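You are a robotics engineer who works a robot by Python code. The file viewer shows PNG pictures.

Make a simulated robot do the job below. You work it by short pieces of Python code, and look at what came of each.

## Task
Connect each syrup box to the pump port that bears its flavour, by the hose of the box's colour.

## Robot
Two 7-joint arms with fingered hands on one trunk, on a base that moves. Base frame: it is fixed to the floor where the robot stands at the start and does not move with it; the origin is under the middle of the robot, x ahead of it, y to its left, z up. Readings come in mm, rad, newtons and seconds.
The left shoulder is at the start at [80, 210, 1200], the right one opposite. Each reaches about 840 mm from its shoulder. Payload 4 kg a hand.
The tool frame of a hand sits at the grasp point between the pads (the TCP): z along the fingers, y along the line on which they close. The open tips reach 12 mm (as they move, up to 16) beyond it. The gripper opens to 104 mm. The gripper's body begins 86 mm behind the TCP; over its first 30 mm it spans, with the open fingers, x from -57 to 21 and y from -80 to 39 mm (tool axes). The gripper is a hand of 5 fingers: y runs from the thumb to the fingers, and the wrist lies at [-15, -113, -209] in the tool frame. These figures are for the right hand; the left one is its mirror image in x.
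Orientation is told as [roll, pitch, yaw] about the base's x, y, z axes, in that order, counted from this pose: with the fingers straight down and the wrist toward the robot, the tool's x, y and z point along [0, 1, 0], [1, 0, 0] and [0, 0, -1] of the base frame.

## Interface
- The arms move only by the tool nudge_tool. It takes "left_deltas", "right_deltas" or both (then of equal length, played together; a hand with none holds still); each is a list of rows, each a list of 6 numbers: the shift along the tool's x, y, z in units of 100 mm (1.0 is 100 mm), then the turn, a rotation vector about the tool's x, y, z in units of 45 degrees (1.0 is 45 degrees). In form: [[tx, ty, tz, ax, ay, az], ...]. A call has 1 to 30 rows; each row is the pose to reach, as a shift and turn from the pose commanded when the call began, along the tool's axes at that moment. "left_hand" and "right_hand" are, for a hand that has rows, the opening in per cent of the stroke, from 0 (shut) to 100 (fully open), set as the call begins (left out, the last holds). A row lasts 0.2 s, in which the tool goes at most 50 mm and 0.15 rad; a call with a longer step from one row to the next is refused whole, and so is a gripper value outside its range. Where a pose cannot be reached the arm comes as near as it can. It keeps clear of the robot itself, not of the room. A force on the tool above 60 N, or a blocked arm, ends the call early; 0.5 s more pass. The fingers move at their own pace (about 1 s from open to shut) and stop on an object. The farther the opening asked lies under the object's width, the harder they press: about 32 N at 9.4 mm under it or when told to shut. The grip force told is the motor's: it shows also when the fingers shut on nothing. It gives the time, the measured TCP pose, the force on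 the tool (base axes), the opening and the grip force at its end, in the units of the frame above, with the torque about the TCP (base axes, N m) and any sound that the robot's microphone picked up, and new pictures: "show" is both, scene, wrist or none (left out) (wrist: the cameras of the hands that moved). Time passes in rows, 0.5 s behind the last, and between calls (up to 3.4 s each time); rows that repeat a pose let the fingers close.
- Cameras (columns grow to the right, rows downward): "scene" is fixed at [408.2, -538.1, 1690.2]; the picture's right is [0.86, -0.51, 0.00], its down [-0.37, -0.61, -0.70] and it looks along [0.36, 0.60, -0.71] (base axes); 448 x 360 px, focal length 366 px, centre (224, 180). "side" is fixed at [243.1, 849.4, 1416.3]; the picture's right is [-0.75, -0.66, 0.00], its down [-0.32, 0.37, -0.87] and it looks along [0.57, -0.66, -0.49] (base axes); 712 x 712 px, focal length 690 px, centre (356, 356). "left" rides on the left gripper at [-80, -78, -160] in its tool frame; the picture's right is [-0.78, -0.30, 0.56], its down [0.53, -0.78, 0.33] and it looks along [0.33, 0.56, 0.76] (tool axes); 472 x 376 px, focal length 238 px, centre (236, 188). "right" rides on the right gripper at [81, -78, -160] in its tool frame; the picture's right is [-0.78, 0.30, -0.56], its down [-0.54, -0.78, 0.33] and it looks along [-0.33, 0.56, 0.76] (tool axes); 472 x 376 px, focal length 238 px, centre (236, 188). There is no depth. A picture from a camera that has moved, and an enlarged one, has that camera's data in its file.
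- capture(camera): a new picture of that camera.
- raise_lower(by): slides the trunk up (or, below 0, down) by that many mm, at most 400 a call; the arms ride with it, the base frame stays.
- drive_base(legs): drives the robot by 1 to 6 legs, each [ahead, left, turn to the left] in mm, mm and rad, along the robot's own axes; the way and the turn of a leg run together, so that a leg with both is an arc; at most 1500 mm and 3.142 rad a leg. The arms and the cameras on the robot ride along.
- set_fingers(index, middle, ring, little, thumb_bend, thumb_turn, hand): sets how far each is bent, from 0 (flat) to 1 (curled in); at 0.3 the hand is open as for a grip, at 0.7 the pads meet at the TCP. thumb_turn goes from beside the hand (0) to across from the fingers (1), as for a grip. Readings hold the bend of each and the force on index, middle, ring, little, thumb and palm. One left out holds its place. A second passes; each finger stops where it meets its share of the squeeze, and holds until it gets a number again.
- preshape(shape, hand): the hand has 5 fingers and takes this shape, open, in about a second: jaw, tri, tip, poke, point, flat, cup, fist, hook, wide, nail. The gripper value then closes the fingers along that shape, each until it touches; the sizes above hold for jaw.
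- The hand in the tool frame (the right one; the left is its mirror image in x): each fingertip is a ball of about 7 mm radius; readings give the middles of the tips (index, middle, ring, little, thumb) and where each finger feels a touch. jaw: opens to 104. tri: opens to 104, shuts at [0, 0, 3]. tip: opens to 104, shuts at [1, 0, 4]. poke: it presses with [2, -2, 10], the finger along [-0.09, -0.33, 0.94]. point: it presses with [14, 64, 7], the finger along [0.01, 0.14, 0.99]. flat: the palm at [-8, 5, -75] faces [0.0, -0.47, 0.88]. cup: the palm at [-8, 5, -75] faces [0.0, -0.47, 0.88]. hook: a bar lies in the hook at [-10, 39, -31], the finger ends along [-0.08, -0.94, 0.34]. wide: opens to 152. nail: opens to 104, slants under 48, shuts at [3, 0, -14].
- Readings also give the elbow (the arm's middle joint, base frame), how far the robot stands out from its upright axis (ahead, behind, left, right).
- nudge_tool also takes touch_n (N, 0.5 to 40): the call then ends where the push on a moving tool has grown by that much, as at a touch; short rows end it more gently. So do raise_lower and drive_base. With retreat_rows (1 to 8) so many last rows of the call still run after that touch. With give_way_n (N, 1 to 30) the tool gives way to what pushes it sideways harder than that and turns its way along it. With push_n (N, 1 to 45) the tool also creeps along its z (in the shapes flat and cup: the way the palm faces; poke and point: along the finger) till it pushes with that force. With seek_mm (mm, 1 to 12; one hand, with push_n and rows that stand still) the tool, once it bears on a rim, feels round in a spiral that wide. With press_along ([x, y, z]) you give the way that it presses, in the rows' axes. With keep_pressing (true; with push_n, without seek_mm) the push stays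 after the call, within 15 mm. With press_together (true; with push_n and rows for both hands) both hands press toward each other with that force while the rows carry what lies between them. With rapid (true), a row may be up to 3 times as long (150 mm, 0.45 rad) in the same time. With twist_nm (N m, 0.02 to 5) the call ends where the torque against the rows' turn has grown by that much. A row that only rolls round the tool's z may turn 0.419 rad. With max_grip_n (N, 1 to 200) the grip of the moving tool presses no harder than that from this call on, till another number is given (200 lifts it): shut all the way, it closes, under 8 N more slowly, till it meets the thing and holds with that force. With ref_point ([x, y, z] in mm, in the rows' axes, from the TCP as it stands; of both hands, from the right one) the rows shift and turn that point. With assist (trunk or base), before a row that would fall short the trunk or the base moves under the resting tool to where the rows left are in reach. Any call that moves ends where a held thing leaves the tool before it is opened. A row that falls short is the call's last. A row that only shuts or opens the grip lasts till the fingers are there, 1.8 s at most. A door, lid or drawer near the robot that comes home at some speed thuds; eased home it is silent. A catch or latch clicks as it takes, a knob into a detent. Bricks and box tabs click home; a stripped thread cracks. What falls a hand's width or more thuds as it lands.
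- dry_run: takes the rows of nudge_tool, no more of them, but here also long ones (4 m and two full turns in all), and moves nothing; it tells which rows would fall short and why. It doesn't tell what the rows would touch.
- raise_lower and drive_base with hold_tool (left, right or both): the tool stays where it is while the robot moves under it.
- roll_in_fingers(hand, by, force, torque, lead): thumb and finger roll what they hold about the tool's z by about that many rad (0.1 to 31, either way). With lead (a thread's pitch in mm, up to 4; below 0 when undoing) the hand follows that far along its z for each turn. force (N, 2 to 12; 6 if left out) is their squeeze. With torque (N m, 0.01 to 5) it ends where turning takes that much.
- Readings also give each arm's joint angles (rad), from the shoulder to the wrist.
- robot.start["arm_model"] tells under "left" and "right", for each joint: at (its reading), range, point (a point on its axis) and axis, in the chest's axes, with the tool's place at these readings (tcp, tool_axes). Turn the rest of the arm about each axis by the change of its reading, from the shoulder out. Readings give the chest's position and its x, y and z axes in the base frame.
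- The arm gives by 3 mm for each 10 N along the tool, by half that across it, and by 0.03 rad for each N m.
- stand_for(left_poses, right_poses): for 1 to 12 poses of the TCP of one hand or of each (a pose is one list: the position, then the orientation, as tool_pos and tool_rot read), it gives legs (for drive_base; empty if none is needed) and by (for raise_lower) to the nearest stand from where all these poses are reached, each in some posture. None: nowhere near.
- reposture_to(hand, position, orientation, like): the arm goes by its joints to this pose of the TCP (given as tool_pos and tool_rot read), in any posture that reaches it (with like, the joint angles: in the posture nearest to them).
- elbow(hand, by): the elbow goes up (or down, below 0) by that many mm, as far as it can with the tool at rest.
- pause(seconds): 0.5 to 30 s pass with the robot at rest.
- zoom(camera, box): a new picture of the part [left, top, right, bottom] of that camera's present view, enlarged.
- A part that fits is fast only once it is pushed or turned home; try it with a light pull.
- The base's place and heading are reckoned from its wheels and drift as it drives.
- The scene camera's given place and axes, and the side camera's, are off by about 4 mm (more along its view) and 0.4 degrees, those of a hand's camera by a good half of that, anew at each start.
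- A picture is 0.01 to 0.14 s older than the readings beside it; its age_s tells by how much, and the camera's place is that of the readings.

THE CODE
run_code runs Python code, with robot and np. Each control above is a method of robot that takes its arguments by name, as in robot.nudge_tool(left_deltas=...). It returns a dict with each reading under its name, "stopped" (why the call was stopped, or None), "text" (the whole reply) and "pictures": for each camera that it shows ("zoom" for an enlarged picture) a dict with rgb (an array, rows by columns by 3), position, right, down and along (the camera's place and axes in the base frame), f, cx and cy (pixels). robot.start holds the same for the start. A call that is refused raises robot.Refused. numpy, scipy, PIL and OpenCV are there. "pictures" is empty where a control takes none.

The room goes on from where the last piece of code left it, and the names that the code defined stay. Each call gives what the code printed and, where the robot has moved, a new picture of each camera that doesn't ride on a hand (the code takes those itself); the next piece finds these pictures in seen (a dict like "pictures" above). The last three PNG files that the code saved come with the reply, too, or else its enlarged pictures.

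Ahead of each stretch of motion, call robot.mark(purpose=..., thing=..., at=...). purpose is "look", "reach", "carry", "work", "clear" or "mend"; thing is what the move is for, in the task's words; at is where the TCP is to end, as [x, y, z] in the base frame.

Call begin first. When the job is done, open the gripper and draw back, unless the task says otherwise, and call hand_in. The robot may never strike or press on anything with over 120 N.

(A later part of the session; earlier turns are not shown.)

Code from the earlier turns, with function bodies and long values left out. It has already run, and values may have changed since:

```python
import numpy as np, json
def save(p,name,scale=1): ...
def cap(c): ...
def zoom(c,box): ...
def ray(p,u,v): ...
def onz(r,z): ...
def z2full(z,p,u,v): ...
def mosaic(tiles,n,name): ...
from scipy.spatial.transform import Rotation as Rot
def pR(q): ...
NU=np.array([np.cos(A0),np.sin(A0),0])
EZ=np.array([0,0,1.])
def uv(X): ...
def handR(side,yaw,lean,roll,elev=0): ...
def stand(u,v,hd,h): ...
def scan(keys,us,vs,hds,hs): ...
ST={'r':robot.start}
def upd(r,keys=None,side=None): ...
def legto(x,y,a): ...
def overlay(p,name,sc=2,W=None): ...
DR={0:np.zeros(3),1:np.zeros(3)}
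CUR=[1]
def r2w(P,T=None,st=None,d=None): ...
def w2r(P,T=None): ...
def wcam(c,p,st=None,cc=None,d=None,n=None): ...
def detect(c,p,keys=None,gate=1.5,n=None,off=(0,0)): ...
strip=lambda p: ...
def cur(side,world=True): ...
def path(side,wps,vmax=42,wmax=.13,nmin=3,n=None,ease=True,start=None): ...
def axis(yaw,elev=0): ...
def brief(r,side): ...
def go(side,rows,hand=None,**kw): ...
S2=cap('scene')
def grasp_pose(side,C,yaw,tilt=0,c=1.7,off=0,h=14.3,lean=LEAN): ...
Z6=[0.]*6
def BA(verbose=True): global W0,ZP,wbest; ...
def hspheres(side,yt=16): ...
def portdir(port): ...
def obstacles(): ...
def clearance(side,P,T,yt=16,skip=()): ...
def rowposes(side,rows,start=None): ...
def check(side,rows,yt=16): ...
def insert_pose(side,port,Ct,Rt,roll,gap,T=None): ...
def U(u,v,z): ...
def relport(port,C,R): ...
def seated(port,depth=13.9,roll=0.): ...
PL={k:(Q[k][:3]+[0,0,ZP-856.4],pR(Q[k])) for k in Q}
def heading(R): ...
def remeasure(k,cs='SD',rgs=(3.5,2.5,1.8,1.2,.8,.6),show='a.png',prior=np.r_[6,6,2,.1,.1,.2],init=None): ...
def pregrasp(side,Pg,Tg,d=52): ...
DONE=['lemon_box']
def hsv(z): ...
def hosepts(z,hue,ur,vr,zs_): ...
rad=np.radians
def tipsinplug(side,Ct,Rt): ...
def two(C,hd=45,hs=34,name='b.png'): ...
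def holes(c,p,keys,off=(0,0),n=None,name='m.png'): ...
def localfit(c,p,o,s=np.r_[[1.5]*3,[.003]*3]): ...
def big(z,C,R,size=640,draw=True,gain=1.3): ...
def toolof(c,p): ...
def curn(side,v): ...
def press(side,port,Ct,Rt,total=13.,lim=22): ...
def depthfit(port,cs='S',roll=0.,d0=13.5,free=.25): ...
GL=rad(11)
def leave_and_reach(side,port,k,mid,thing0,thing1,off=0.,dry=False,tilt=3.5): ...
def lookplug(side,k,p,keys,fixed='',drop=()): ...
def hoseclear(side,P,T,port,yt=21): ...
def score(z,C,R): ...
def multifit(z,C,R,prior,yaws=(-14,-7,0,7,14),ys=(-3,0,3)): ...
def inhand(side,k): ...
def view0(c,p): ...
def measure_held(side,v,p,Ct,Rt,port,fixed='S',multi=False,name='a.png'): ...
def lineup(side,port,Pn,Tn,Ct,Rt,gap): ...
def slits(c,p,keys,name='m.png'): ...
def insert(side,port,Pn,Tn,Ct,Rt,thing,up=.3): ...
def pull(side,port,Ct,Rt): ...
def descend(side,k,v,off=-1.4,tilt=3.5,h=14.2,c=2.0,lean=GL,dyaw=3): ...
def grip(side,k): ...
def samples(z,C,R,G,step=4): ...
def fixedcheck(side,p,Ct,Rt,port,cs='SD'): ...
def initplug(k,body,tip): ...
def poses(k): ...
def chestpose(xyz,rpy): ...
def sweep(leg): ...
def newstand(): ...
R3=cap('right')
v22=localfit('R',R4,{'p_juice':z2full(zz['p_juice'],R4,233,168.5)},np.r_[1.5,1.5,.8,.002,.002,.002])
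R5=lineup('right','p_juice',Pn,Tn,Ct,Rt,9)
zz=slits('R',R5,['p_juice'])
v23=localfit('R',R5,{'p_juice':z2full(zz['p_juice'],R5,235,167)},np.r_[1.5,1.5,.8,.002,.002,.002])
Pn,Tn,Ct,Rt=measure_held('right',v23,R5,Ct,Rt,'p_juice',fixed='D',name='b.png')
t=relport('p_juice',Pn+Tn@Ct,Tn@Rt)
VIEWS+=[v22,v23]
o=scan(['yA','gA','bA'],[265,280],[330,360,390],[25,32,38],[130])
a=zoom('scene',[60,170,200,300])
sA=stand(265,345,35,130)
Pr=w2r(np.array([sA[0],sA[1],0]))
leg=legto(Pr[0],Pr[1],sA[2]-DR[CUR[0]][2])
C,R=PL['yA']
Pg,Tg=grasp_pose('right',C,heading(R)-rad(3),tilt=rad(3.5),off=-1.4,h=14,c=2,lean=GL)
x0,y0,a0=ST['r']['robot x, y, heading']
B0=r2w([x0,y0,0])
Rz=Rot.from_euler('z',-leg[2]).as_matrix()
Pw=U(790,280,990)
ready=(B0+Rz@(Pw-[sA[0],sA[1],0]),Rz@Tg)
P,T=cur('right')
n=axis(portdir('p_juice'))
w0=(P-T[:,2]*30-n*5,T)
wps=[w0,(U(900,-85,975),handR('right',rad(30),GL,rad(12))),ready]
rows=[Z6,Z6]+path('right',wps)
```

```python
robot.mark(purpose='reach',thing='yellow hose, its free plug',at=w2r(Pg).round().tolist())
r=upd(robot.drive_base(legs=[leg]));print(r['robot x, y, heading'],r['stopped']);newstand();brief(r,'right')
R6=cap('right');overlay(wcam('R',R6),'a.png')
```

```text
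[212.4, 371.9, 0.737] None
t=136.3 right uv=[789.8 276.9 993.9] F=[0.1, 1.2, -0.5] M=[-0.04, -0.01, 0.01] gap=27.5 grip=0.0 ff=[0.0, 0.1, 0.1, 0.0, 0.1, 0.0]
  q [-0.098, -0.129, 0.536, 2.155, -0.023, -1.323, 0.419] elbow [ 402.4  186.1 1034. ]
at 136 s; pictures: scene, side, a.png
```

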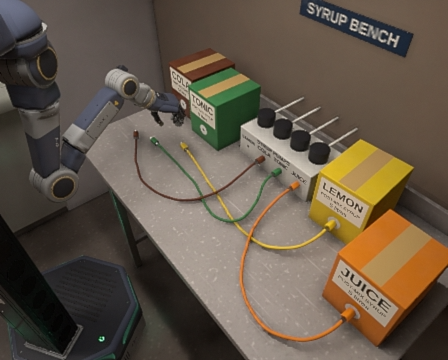

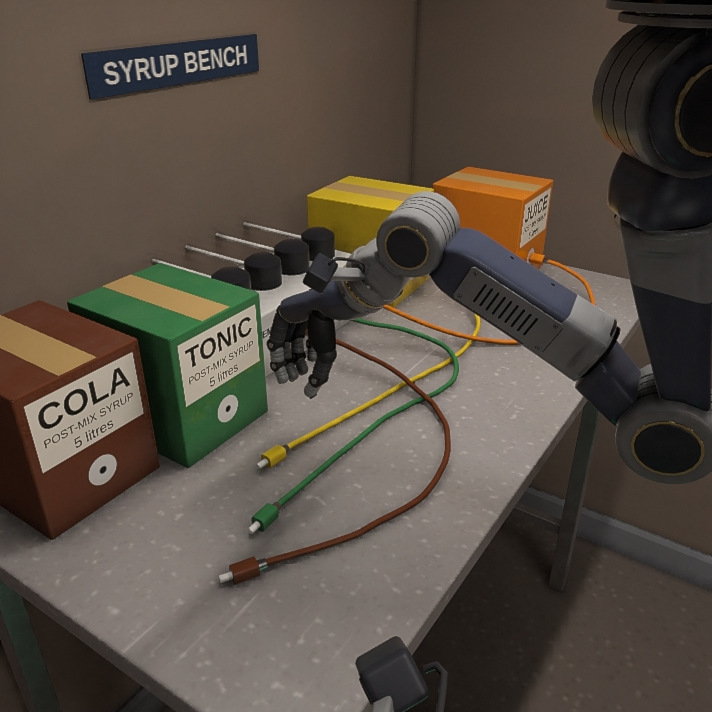

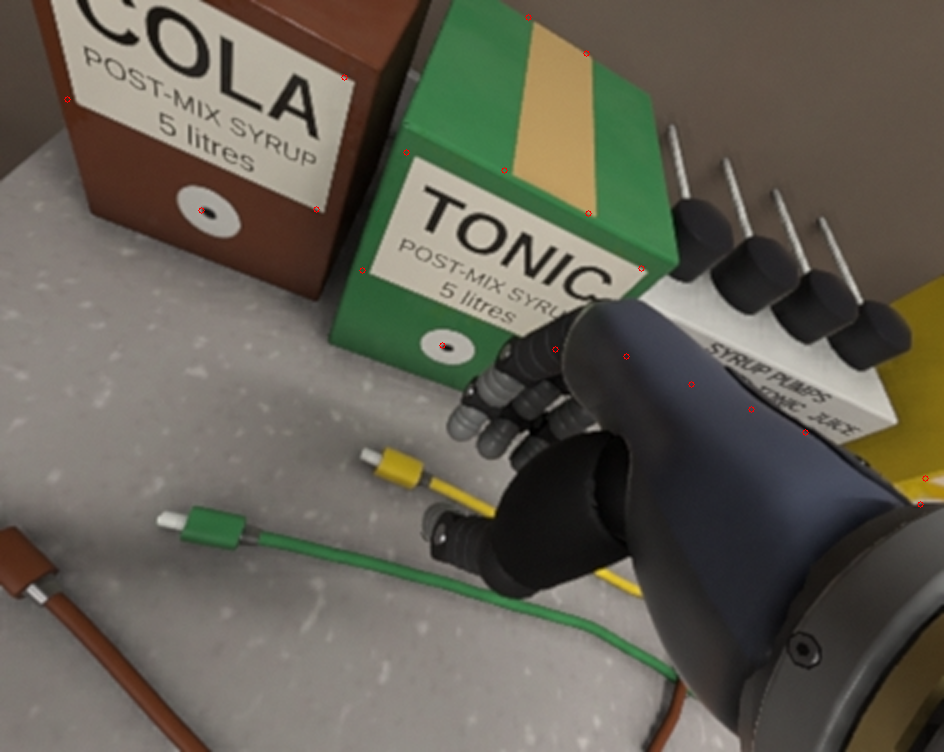

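```python
o,t=detect('R',R6,keys=['cola_l','cola_box','tonic'],gate=3,off=(4,1.8));o.pop('tonic_lBR',None);mosaic(t,10,'m.png')
v24=dict(c='R',p=strip(R6),st=CUR[0],obs=o);VIEWS.append(v24);BA()
t=remeasure('yA','SD',show=None,rgs=(2.5,1.5,1,.6))+remeasure('gA','SD',show=None,rgs=(2.5,1.5,1,.6))+remeasure('bA','D',show=None,rgs=(2.5,1.5,1,.6),prior=np.r_[6,6,.3,.1,.1,.2])
C,R=PL['yA'];Pg,Tg=grasp_pose('right',C,heading(R)-rad(3),tilt=rad(3.5),off=-1.4,h=13.6,c=2,lean=GL)
rows=path('right',[(pregrasp('right',Pg,Tg,36),Tg)],vmax=30,start=curn('right',v24));check('right',rows,21)
r=go('right',rows)
R7=cap('right');v25=lookplug('right','yA',R7,['cola_l','cola_box','tonic_lT','tonic_lBL','tonic_box'],fixed='D')
```

```text
drift {1: [6.3, -5.61, -0.01], 2: [7.85, -2.43, -0.25], 3: [7.83, 1.4, -0.17]} zport 899.83 yaws [ 6.8  7.4 11.4  7.6  7.3]
L [-1.56, 0.56, -4.04, -0.13, 0.21, -0.04] R [0.06, -3.03, -1.15, 0.2, -0.11, -0.03]
last {'cola_box': [0.01, -0.0], 'cola_lBL': [0.02, -0.02], 'cola_lTR': [-0.04, -0.02], 'cola_lBR': [-0.0, -0.0], 'tonic_box': [0.01, -0.0], 'tonic_lTL': [-0.02, 0.03], 'tonic_lBL': [0.01, 0.03], 'tonic_tFL': [0.01, 0.06], 'tonic_tBL': [0.04, 0.02], 'tonic_lTR': [0.02, 0.03], 'tonic_tFR': [-0.05, -0.07], 'tonic_tBR': [-0.03, -0.06]} n [-0.04, 0.04, 0.08, 0.03, 0.06, -0.02]
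  fit shift [-0.58, 0.35, 0.11] turn [-0.4, -0.1, 0.0] inliers [(81, 93), (152, 153)]
yA [839.  278.8 858.8] yaw 91.1 elev 0.3 roll 1.6
  fit shift [-0.7, 0.34, 0.11] turn [-0.6, -0.1, 0.1] inliers [(76, 96), (151, 153)]
gA [774.4 371.7 858.6] yaw 99.7 elev 0.4 roll -1.8
  fit shift [-0.88, -0.17, 0.01] turn [1.4, -0.2, 0.0] inliers [(160, 163)]
bA [739.4 445.8 858.9] yaw 68.4 elev 0.1 roll 8.3
6 rows [(77.1, 'tonic', 5), (71.1, 'tonic', 5), (63.0, 'tonic', 5), (55.0, 'tonic', 5), (48.9, 'tonic', 5), (46.1, 'tonic', 5)]
every row is in reach
right 
t=138.0 right uv=[822.4 287.8 893.4] F=[0.2, 0.0, 0.5] M=[0.01, 0.01, -0.01] gap=27.5 grip=0.1 ff=[0.0, 0.0, 0.1, 0.1, 0.0, 0.0]
  q [-0.099, -0.14, 0.503, 1.81, -0.054, -0.97, 0.471] elbow [ 401.   185.9 1032.4]
  >> right joints allow a turn about the tool's z of: [3.316, -3.84]
  local n [0.03, 1.3, -1.05, 0.01, 0.02, 0.0] res px [-0.01, -0.01, -0.01, 0.0, -0.0, -0.06, -0.01, 0.05, 0.03, 0.02]
  fit shift [0.09, 0.11, 0.15] turn [3.4, 0.1, 0.1] inliers [(154, 154), (136, 136)]
[838.9 278.9 859. ] 91.12570832513224 [0.2 5. ]
at 138 s; pictures: scene, side, m.png, b.png
```

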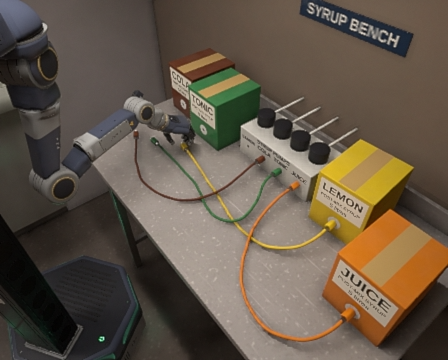

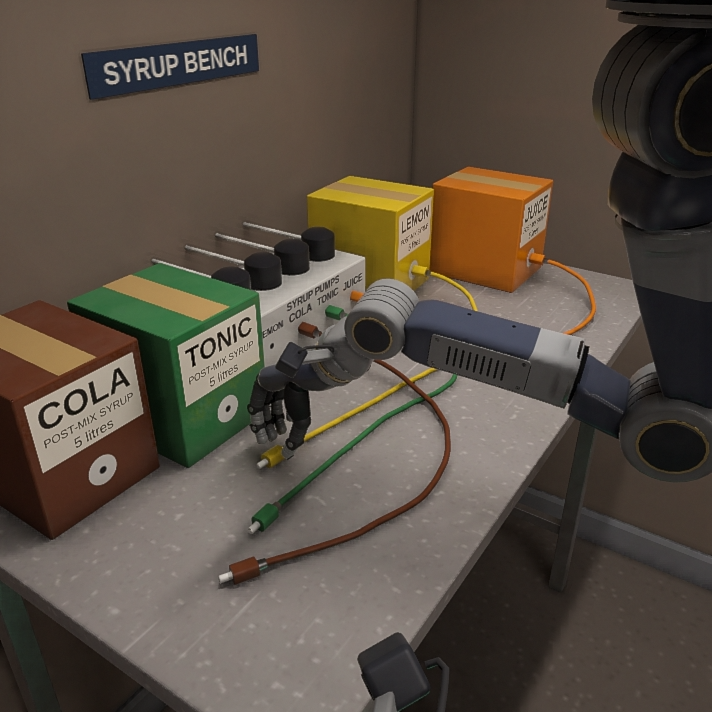

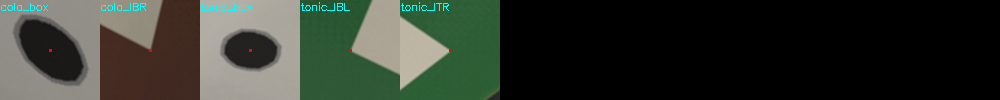

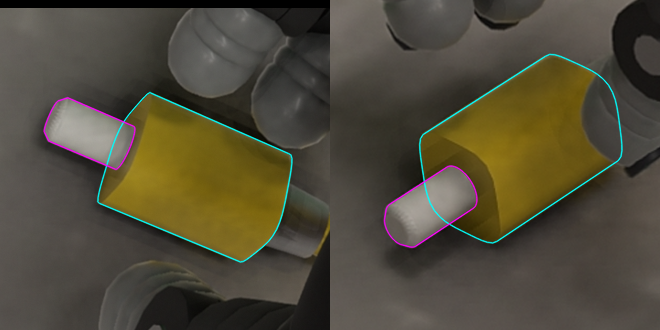

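```python
VIEWS.append(v25)
def gripok(side,Ct,Rt):
    tp=[Rt.T@(t-Ct) for t in np.array(ST['r'][side+'_fingertips'])];c=Ct@Rt[:,0]
    print('c',round(c,1),'y',round(Ct[1],1),'z',round(Ct[2],1))
    return .5<c<3.4 and -1.2<Ct[1]<3 and Ct[2]<6.2
Ct,Rt=descend('right','yA',v25,h=12.9,tilt=2.5)
if gripok('right',Ct,Rt):
    Ct,Rt=grip('right','yA')
    for ro in(20,25,30,35):
        Ph,Th=insert_pose('right','p_lemon',Ct,Rt,ro,-14)
        S_=hspheres('right',16);X=S_[:,:3]@Th.T+Ph;o_,a_,lo,hi=obstacles()['tonic'];Y=(X-o_)@Rot.from_euler('z',a_).as_matrix();d=np.linalg.norm(np.maximum(np.maximum(lo-Y,Y-hi),0),axis=1)-S_[:,3]
        print(ro,'home',clearance('right',Ph,Th,13.5),'tonic box',d.min().round(1),d.argmin(),'brown',hoseclear('right',Ph,Th,'p_cola',14),hoseclear('right',Ph,Th,'p_cola',21))
```

```text
every row is in reach
right 
t=140.4 right uv=[838.3 274.4 863.1] F=[0.4, 0.1, 0.2] M=[-0.02, 0.0, 0.03] gap=27.5 grip=0.1 ff=[0.0, 0.0, 0.0, 0.0, 0.0, 0.0]
  q [-0.072, -0.098, 0.548, 1.681, -0.003, -0.88, 0.379] elbow [ 413.3  193.8 1033. ]
  >> right joints allow a turn about the tool's z of: [3.142, -3.316]
  touch None
  best score 155
in tool [2.6 0.1 6. ] [0.981, -0.052, 0.188] lean 10.8
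tips in plug frame [[1.9, -19.5, 5.4], [-13.8, -18.6, 2.2], [-30.7, -18.5, 3.1], [-49.3, -19.0, 12.3], [-1.2, 21.5, -1.6]]
c 3.6 y 0.1 z 6.0
at 140 s; pictures: scene, side, a.png
```

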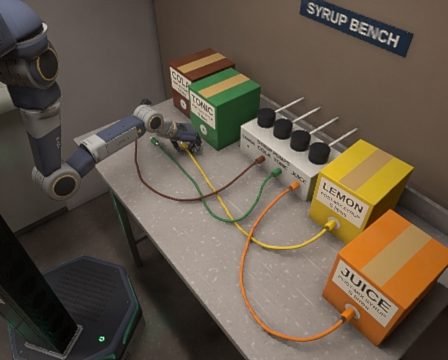

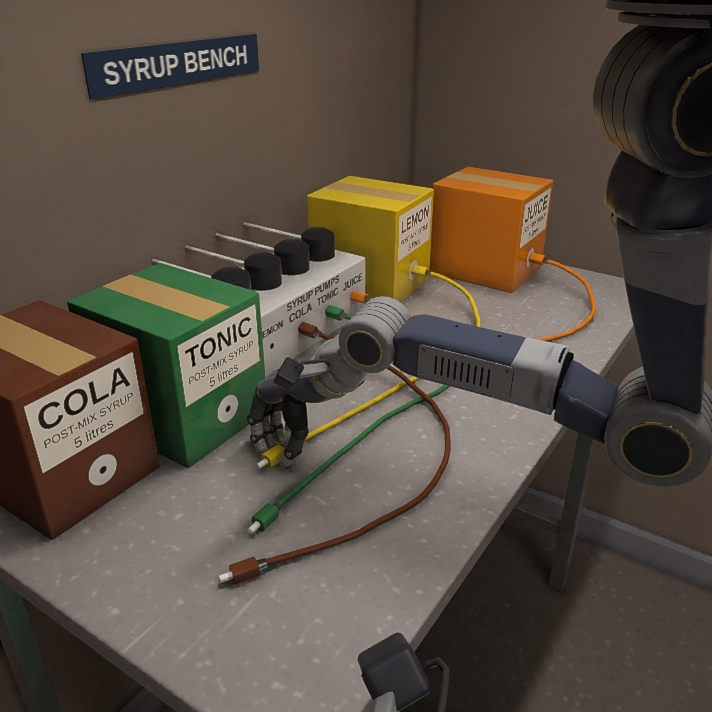

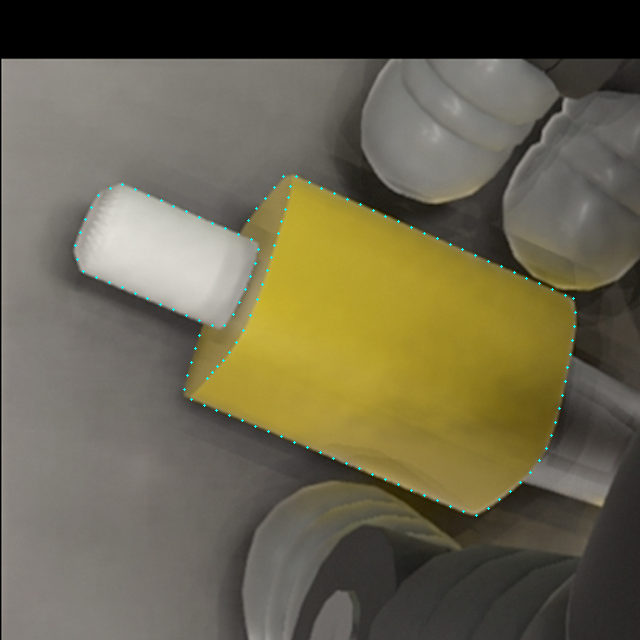

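```python
def settle(side,Ct,Rt,c=1.8,y=.9,z=4.9):
    P,T=cur(side);a_=Rt[:,0];d=a_*(Ct@a_-c)+np.array([0,Ct[1]-y,0]);dw=T@d;dw[2]=-max(Ct[2]-z,0)*.9
    r=go(side,[np.r_[T.T@dw/100,0,0,0].tolist()],touch_n=4);print(dw,r.get(side+'_touch'))
settle('right',Ct,Rt)
Ct,Rt=grip('right','yA')
def boxclear(side,P,T,b,yt=16):
    S_=hspheres(side,yt);X=S_[:,:3]@T.T+P;o_,a_,lo,hi=obstacles()[b];Y=(X-o_)@Rot.from_euler('z',a_).as_matrix();d=np.linalg.norm(np.maximum(np.maximum(lo-Y,Y-hi),0),axis=1)-S_[:,3];return float(d.min().round(1)),int(d.argmin())
for ro in(15,20,25,30,35):
    Ph,Th=insert_pose('right','p_lemon',Ct,Rt,ro,-14)
    print(ro,'home',clearance('right',Ph,Th,13.5),'tonic box',boxclear('right',Ph,Th,'tonic'),boxclear('right',Ph-Th[:,2]*30,Th,'tonic'),'brown',hoseclear('right',Ph,Th,'p_cola',14),hoseclear('right',Ph,Th,'p_cola',21))
```

```text
t=140.9 right uv=[837.4 275.3 863. ] F=[-0.3, -0.1, 1.4] M=[-0.04, -0.01, 0.01] gap=27.4 grip=0.0 ff=[0.0, 1.2, 0.0, 0.1, 0.3, 0.0]
  q [-0.073, -0.101, 0.541, 1.681, -0.01, -0.874, 0.391] elbow [ 409.3  197.1 1034.1]
  >> right joints allow a turn about the tool's z of: [3.142, -3.316]
[-0.8  1.9 -1. ] [None, [-15.1, 17.8, 12.5], None, None, [-6.5, -22.6, 10.8]]
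t=142.0 right uv=[837.3 275.7 863.2] F=[0.2, -0.6, 2.4] M=[-0.03, -0.05, 0.02] gap=12.3 grip=32.8 ff=[12.2, 8.7, 0.3, 0.0, 20.1, 0.0]
  q [-0.075, -0.101, 0.541, 1.681, -0.01, -0.874, 0.391] elbow [ 409.3  197.1 1034.1]
  >> right joints allow a turn about the tool's z of: [3.142, -3.316]
[[6.8, 13.9, 4.2], [-10.9, 14.4, 3.9], [-26.8, 9.1, 0.1], [-43.5, 10.1, -12.2], [1.7, -13.1, 3.1]] [[6.8, 10.3, 4.2], [-12.6, 7.9, 6.1], [-26.4, 5.9, 2.8], None, [1.3, -9.0, 3.0]]
  best score 126
in tool [1.3 0.4 4.6] [0.98, 0.037, 0.195] lean 11.3
tips in plug frame [[5.8, -13.1, 2.5], [-11.6, -14.5, -0.6], [-28.1, -9.7, -0.3], [-46.8, -10.8, 8.6], [-0.4, 13.6, 0.5]]
15 home (0.4, 'pump', 1) tonic box (14.0, 20) (36.9, 20) brown (11.6, 5) (7.7, 5)
20 home (0.4, 'pump', 1) tonic box (28.3, 20) (51.2, 20) brown (7.8, 5) (3.7, 5)
25 home (0.4, 'pump', 1) tonic box (42.6, 20) (65.6, 20) brown (4.6, 5) (0.4, 5)
30 home (0.4, 'pump', 1) tonic box (56.7, 20) (77.2, 13) brown (2.2, 5) (-1.9, 5)
35 home (0.4, 'pump', 1) tonic box (64.8, 13) (81.9, 13) brown (0.8, 5) (-2.7, 5)
at 142 s; pictures: scene, side, a.png
```

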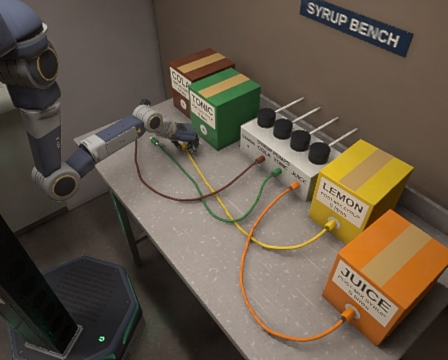

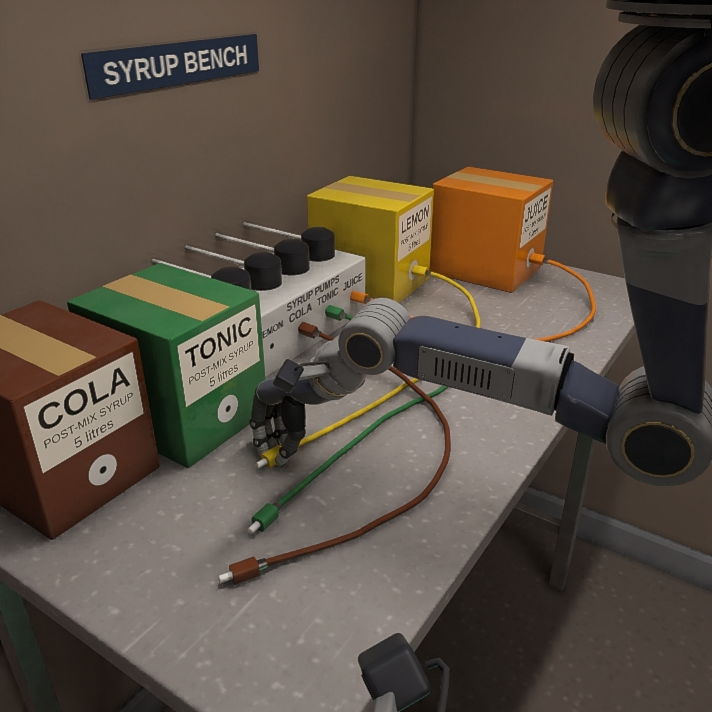

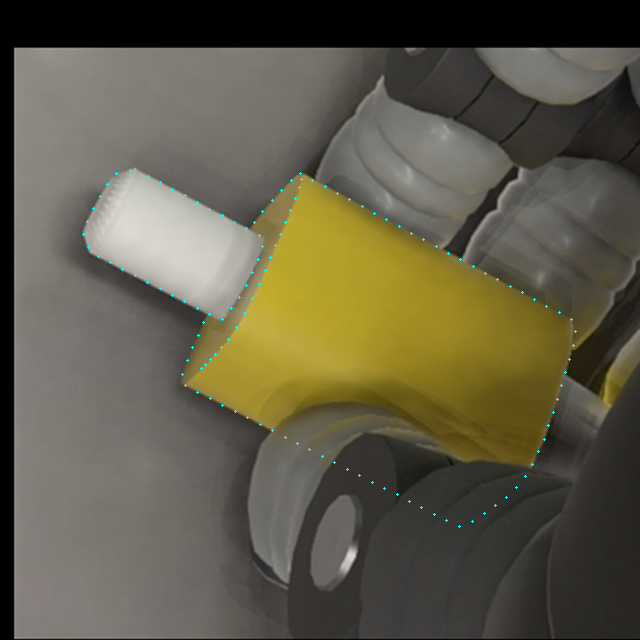

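```python
Rt_=Rot.from_euler('z',rad(5)).as_matrix()@Rt   # it settles about this far under the full squeeze
P,T=cur('right');Pi,Ti=insert_pose('right','p_lemon',Ct,Rt_,17,40);Ph,Th=insert_pose('right','p_lemon',Ct,Rt_,17,-14)
wps=[(P+EZ*35-NU*3,T),(U(820,215,945),handR('right',rad(62),GL,rad(8))),(U(850,125,935),handR('right',rad(22),GL,rad(17))),(Pi,Ti)]
rows=path('right',wps);check('right',rows);print(boxclear('right',Ph,Th,'tonic'),hoseclear('right',Ph,Th,'p_cola',21))
robot.mark(purpose='carry',thing='yellow hose plug to the LEMON pump port',at=w2r(Ph).round().tolist())
if min(clearance('right',P_,T_)[0] for P_,T_ in rowposes('right',rows))>15:
    r=go('right',rows);print(r['right_fingertips'],r.get('right_touch'))
    R8=cap('right');overlay(wcam('R',R8),'b.png')
    zz=slits('R',R8,['p_lemon','p_juice'])
    P,T=cur('right');two(P+T@Ct,name='c.png')
```

```text
15 rows [(35.8, 'tonic', 5), (39.2, 'tonic', 5), (46.1, 'tonic', 5), (51.6, 'tonic', 5), (54.9, 'tonic', 2), (57.2, 'tonic', 2), (60.3, 'tonic', 2), (66.9, 'tonic', 2), (74.8, 'tonic', 1), (80.9, 'tonic', 0), (85.3, 'tonic', 22), (79.6, 'tonic', 22), (67.0, 'tonic', 13), (53.9, 'tonic', 20), (45.7, 'tonic', 20)]
every row is in reach
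right 
(23.9, 20) (4.3, 5)
t=145.7 right uv=[912.4 105.2 898.9] F=[0.3, -0.6, 0.0] M=[0.02, -0.02, 0.01] gap=3.3 grip=22.3 ff=[14.7, 8.6, 0.6, 0.0, 23.7, 0.0]
  q [0.286, 0.522, 0.77, 1.332, -0.564, -1.367, 1.127] elbow [ 578.6  275.1 1063.6]
  >> right joints allow a turn about the tool's z of: [1.745, -3.142]
[[4.1, 14.6, 5.3], [-12.0, 11.5, 5.2], [-28.0, 3.0, 0.0], [-41.9, 5.4, -12.1], [3.2, -13.2, 2.9]] [[4.6, 10.7, 5.1], [-9.5, 6.5, 5.1], [-22.7, -1.8, 1.6], None, [1.5, -7.0, 3.8]]
p_lemon [240.3 184.3]
p_juice [240.5 173.5]
at 146 s; pictures: scene, side, b.png, m.png, c.png
```

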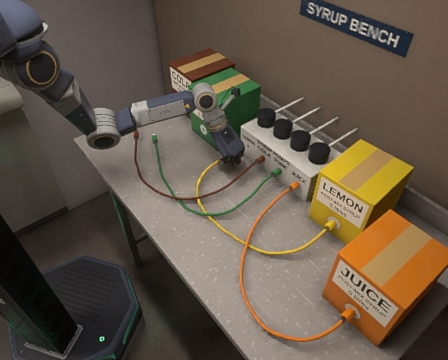

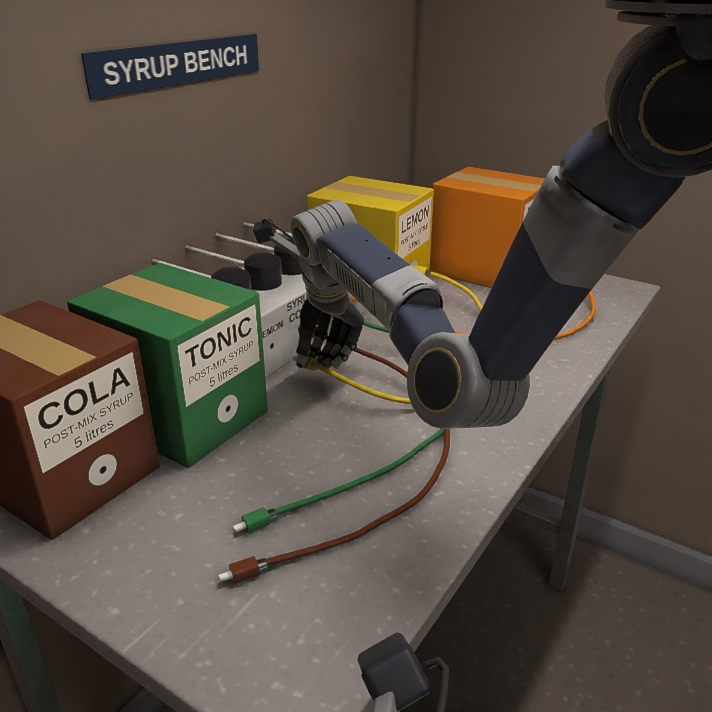

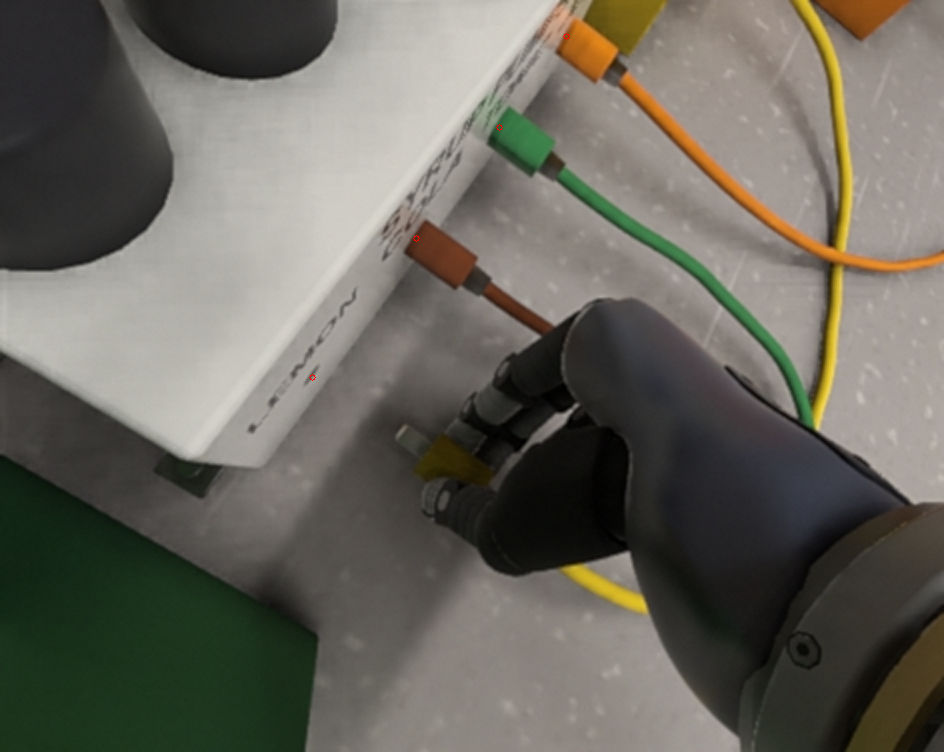

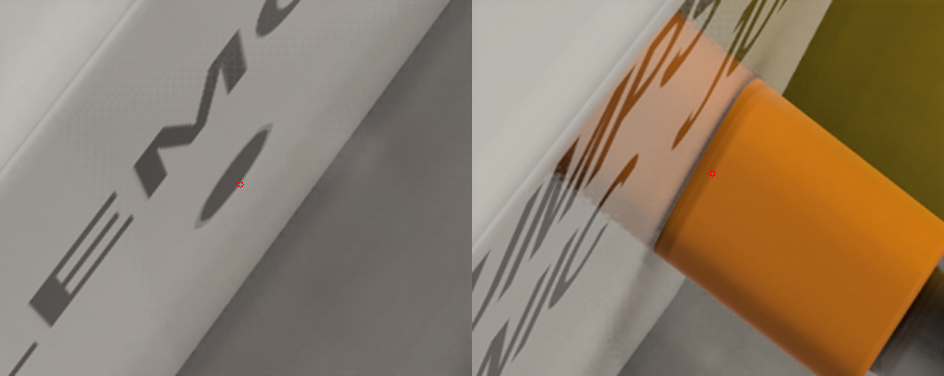

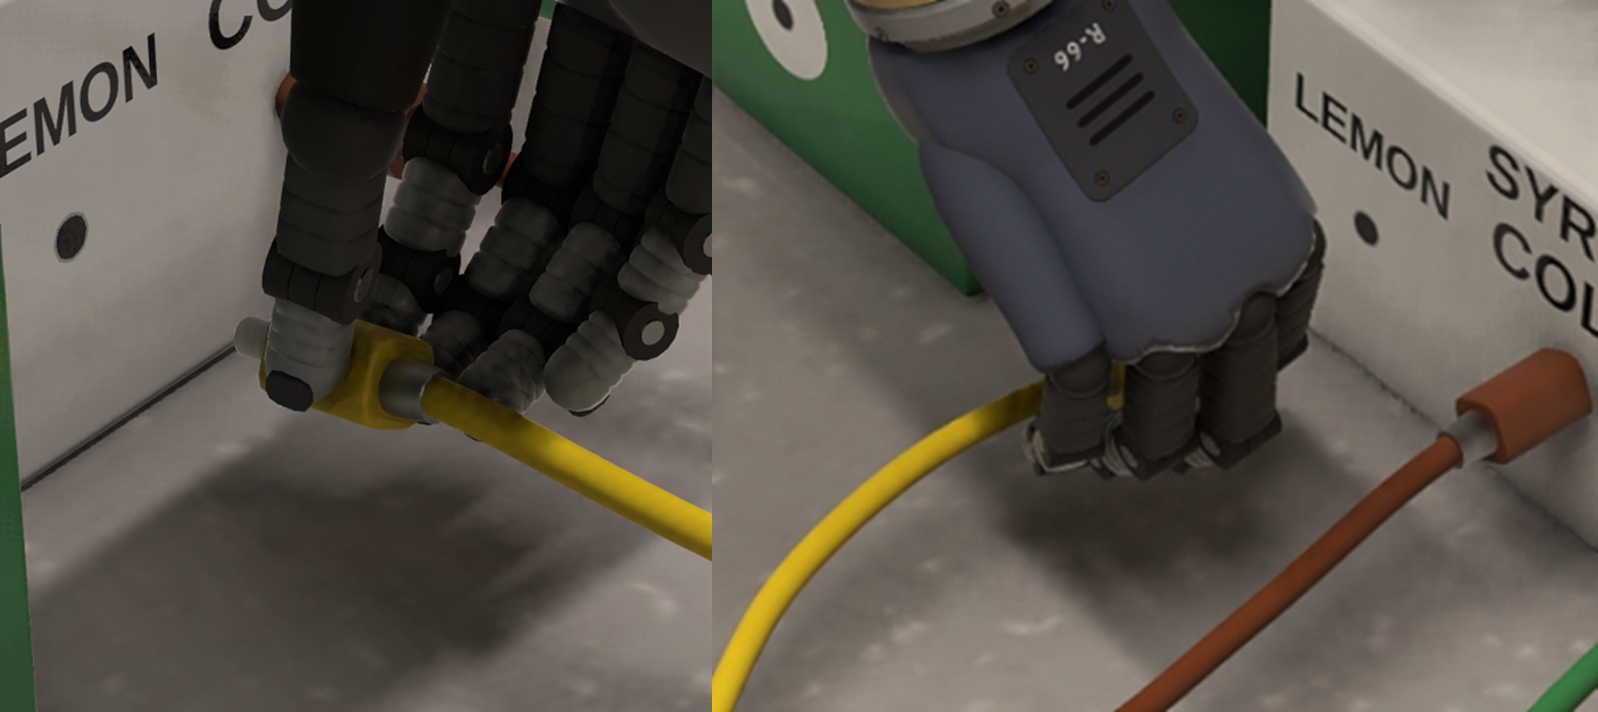

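```python
v26=localfit('R',R8,{'p_lemon':z2full(zz['p_lemon'],R8,233.7,176)},np.r_[1.2,1.2,.8,.002,.002,.002])
Pn,Tn,Ct2,Rt2=measure_held('right',v26,R8,Ct,Rt_,'p_lemon',fixed='D',multi=True,name='b.png')
Ph,Th=insert_pose('right','p_lemon',Ct2,Rt2,0,-14,T=Tn);print('home',clearance('right',Ph,Th,13.5),boxclear('right',Ph,Th,'tonic'),hoseclear('right',Ph,Th,'p_cola',14),hoseclear('right',Ph,Th,'p_cola',21))
```

```text
local n [0.47, 0.61, 0.07, -0.02, 0.02, -0.01] res px [0.0, 0.0]
  best score 99
  tip vs p_lemon: depth -40.95 left -1.69 up -8.34 | yaw -6.2 elev -6.0
  fit shift [0.01, -0.73, -1.11] turn [0.2, -0.1, 0.1] inliers [(101, 102), (60, 65)]
  tip vs p_lemon: depth -41.09 left -1.85 up -9.55 | yaw -6.1 elev -5.8
  in tool [1.1 1.2 6.6] [0.935, 0.251, 0.249]
tips in plug frame [[5.8, -11.9, 3.9], [-10.1, -13.4, 0.1], [-28.5, -9.3, 0.3], [-43.9, -14.5, 9.4], [-2.6, 14.7, 1.9]]
home (-3.2, 'pump', 1) (32.4, 20) (7.9, 5) (4.2, 5)
at 146 s; pictures: b.png
```

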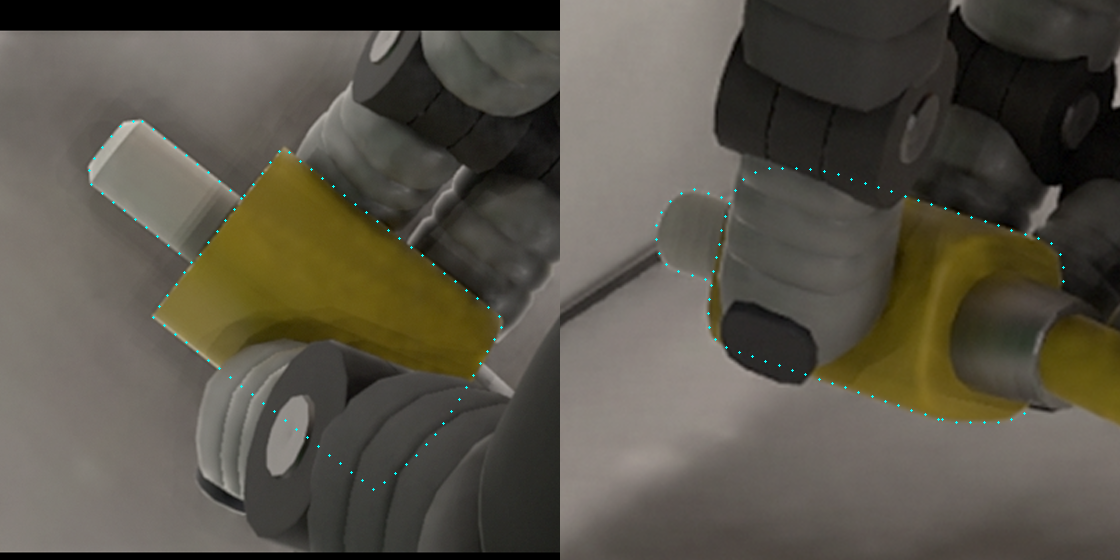

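```python
Ct,Rt=Ct2,Rt2
n=axis(portdir('p_lemon'));Tr=Rot.from_rotvec(-n*rad(2.5)).as_matrix()@Tn
Ph,Th=insert_pose('right','p_lemon',Ct,Rt,0,-14,T=Tr);print('home',boxclear('right',Ph,Th,'tonic'),hoseclear('right',Ph,Th,'p_cola',14),hoseclear('right',Ph,Th,'p_cola',21))
Pi,Ti=insert_pose('right','p_lemon',Ct,Rt,0,10,T=Tr)
r=go('right',path('right',[(Pi,Ti)],vmax=14,wmax=.07,start=(Pn,Tn)));print(r['right_fingertips'])
R9=cap('right');zz=slits('R',R9,['p_lemon'])
```

```text
home (25.7, 20) (10.0, 5) (6.5, 5)
t=147.0 right uv=[941.3 105.4 906.2] F=[-0.1, 0.3, 0.0] M=[-0.02, -0.02, -0.02] gap=2.8 grip=22.4 ff=[14.5, 8.2, 0.6, 0.0, 23.7, 0.0]
  q [0.307, 0.525, 0.744, 1.311, -0.524, -1.232, 1.056] elbow [ 580.8  273.1 1062.5]
  >> right joints allow a turn about the tool's z of: [1.745, -2.967]
[[3.5, 14.0, 5.2], [-12.0, 11.5, 5.2], [-28.3, 2.7, 0.0], [-41.9, 5.4, -12.1], [4.2, -12.1, 4.1]]
p_lemon [235.1 185.6]
at 147 s; pictures: scene, side, m.png
```

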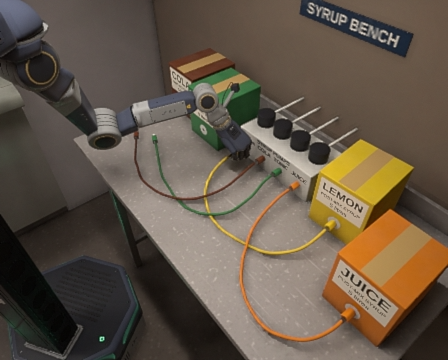

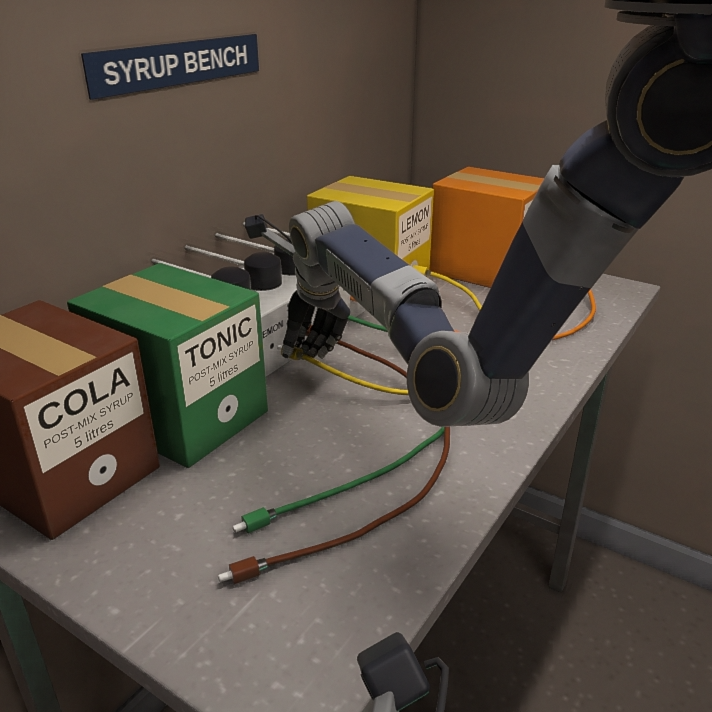

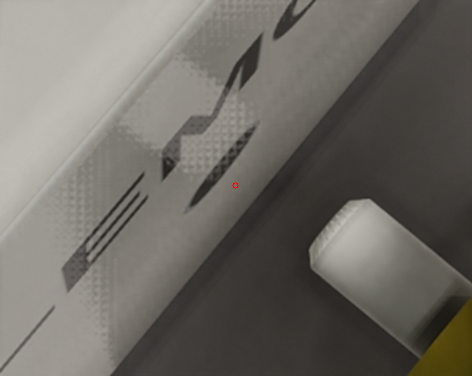

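```python
v27=localfit('R',R9,{'p_lemon':z2full(zz['p_lemon'],R9,222.5,167)},np.r_[1.2,1.2,.8,.002,.002,.002])
Pn,Tn,Ct,Rt=measure_held('right',v27,R9,Ct,Rt,'p_lemon',fixed='D',name='b.png')
t=relport('p_lemon',Pn+Tn@Ct,Tn@Rt);ang=np.degrees(np.arccos((Tn@Rt[:,0])@n));print(ang)
if np.linalg.norm(t[1:])<2.5 and ang<3:
    ok=insert('right','p_lemon',Pn,Tn,Ct,Rt,'yellow hose plug into the LEMON pump port');print(ok)
    if ok:
        pull('right','p_lemon',Ct,Rt);mosaic(depthfit('p_lemon','D',20),1,'a.png')
```

```text
local n [1.0, 1.47, 0.03, -0.05, 0.03, -0.01] res px [0.01, 0.01]
  fit shift [-0.11, 0.12, 0.18] turn [0.3, 0.3, -2.0] inliers [(100, 102)]
  tip vs p_lemon: depth -10.65 left -1.74 up 0.00 | yaw -2.1 elev -1.1
  fit shift [-0.04, 0.04, 0.1] turn [-1.1, 0.2, -0.1] inliers [(99, 100), (71, 71)]
  tip vs p_lemon: depth -10.70 left -1.76 up -0.03 | yaw -2.1 elev -1.4
  in tool [1.1 1.1 6.3] [0.922, 0.286, 0.261]
tips in plug frame [[5.6, -11.4, 3.4], [-9.4, -13.9, -0.5], [-28.3, -10.3, -0.4], [-43.2, -16.4, 8.4], [-1.5, 13.6, 1.0]]
  tip vs p_lemon: depth -10.70 left -1.76 up -0.03 | yaw -2.1 elev -1.4
2.4927516984264826
t=148.7 right uv=[960.  103.6 905.9] F=[-4.5, -2.5, -2.4] M=[-0.07, 0.07, -0.06] gap=1.5 grip=32.0 ff=[20.9, 11.7, 0.7, 0.0, 32.3, 0.0]
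  q [0.34, 0.562, 0.733, 1.248, -0.517, -1.183, 1.021] elbow [ 592.6  270.2 1067.7]
  >> right joints allow a turn about the tool's z of: [1.396, -2.618]
  tip vs p_lemon: depth 7.20 left -2.07 up 0.25 | yaw -0.1 elev -0.3
t=150.4 right uv=[966.3 103.  907.8] F=[-14.7, -3.6, -0.8] M=[-0.04, 0.03, -0.01] gap=1.5 grip=31.4 ff=[22.6, 13.8, 1.3, 0.1, 34.6, 0.0]
  q [0.36, 0.599, 0.724, 1.194, -0.543, -1.171, 1.031] elbow [ 599.8  270.7 1073.4]
  >> right joints allow a turn about the tool's z of: [1.396, -2.443]
  >> heard: snap
  tip vs p_lemon: depth 13.45 left -2.82 up 2.01 | yaw -0.3 elev -0.6
[[6.0, 11.2, 6.2], [-7.8, 7.3, 5.2], [-23.0, -2.9, 0.1], None, [3.0, -8.6, 3.8]]
True
t=151.2 right uv=[966.3 104.6 906.3] F=[3.9, -3.1, -5.5] M=[-0.05, 0.01, -0.09] gap=1.4 grip=31.7 ff=[21.2, 13.9, 0.2, 0.0, 31.2, 0.0]
  q [0.342, 0.571, 0.728, 1.237, -0.522, -1.176, 1.028] elbow [ 593.7  271.9 1069.5]
  >> right joints allow a turn about the tool's z of: [1.396, -2.618]
  tip vs p_lemon: depth 13.51 left -1.08 up 0.77 | yaw -0.1 elev -0.1
pull N 3.5
  fit shift [1.07, -0.1, 0.25] turn [0.9, 0.6, -0.8] inliers [(60, 61)]
  tip vs p_lemon: depth 14.57 left -0.42 up -0.20 | yaw -0.5 elev -0.8
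at 151 s; pictures: scene, side, b.png, a.png
```

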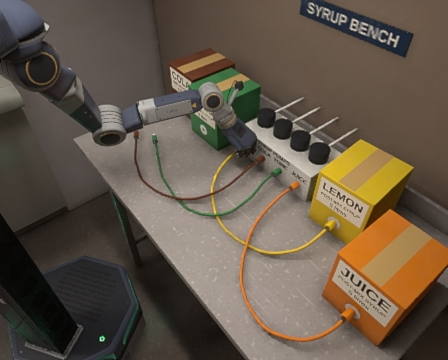

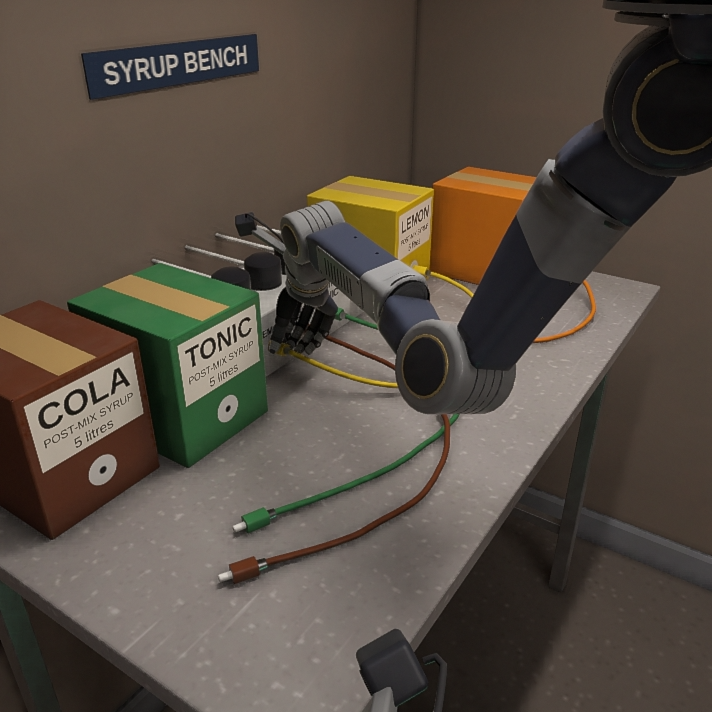

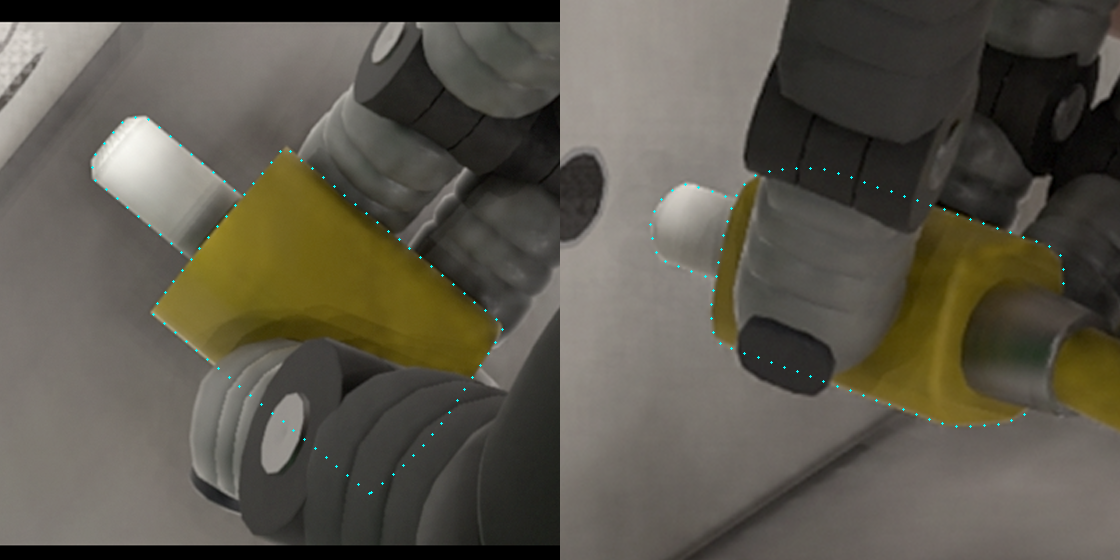

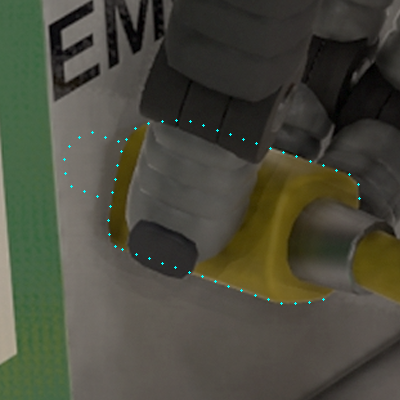

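```python
DONE.append('p_lemon');VIEWS+=[v26,v27]
Dn=wcam('D',cap('side'))
initplug('gA',(257,518),(235,528))
t=remeasure('gA','SD',show=None,rgs=(2.5,1.5,1,.6))+remeasure('bA','D',show=None,rgs=(2.5,1.5,1,.6),prior=np.r_[6,6,.3,.1,.1,.2]);mosaic(t,3,'a.png')
def leave_and_reach(side,port,k,mid,thing0,thing1,dry=False,tilt=2.5,d=38):
    s=1 if side=='left' else -1
    C,R=PL[k];Pg,Tg=grasp_pose(side,C,heading(R)+s*rad(3),tilt=rad(tilt),off=-1.4,h=13.5,c=2.,lean=GL)
    P,T=cur(side);n=axis(portdir(port))
    w0=(P-T[:,2]*30-n*5,T);wps=mid+[(pregrasp(side,Pg,Tg,d+22)+EZ*14,Tg),(pregrasp(side,Pg,Tg,d),Tg)]
    if dry: check(side,path(side,[w0]+wps),21);return
    robot.mark(purpose='clear',thing=thing0,at=w2r(w0[0]).round().tolist())
    go(side,[Z6,Z6]+path(side,[w0],vmax=25,nmin=2,ease=False),25)
    robot.mark(purpose='reach',thing=thing1,at=w2r(Pg).round().tolist())
    go(side,path(side,wps))
mid=[(U(860,140,975),handR('right',rad(30),GL,rad(15))),(U(795,280,970),handR('right',rad(52),GL,rad(3)))]
leave_and_reach('right','p_lemon','gA',mid,'','',dry=True)
```

```text
best score 155
  fit shift [-0.06, -0.09, -0.06] turn [1.0, 0.2, -0.1] inliers [(74, 91), (152, 156)]
gA [779.8 381.7 858.9] yaw 73.9 elev -0.1 roll 1.2
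  fit shift [-0.06, -0.63, 0.06] turn [-2.8, -0.3, -1.5] inliers [(156, 159)]
bA [740.  445.4 858.8] yaw 66.9 elev 0.2 roll 5.6
14 rows [(-1.3, 'pump', 1), (15.4, 'pump', 1), (46.6, 'pump', 1), (58.0, 'tonic', 13), (72.2, 'tonic', 12), (68.0, 'tonic', 1), (68.8, 'tonic', 2), (79.4, 'tonic', 2), (89.9, 'tonic', 2), (99.2, 'tonic', 2), (107.8, 'tonic', 2), (117.4, 'tonic', 5), (114.4, 'tonic', 5), (111.1, 'tonic', 5)]
every row is in reach
right
at 151 s; pictures: scene, side, a.png
```

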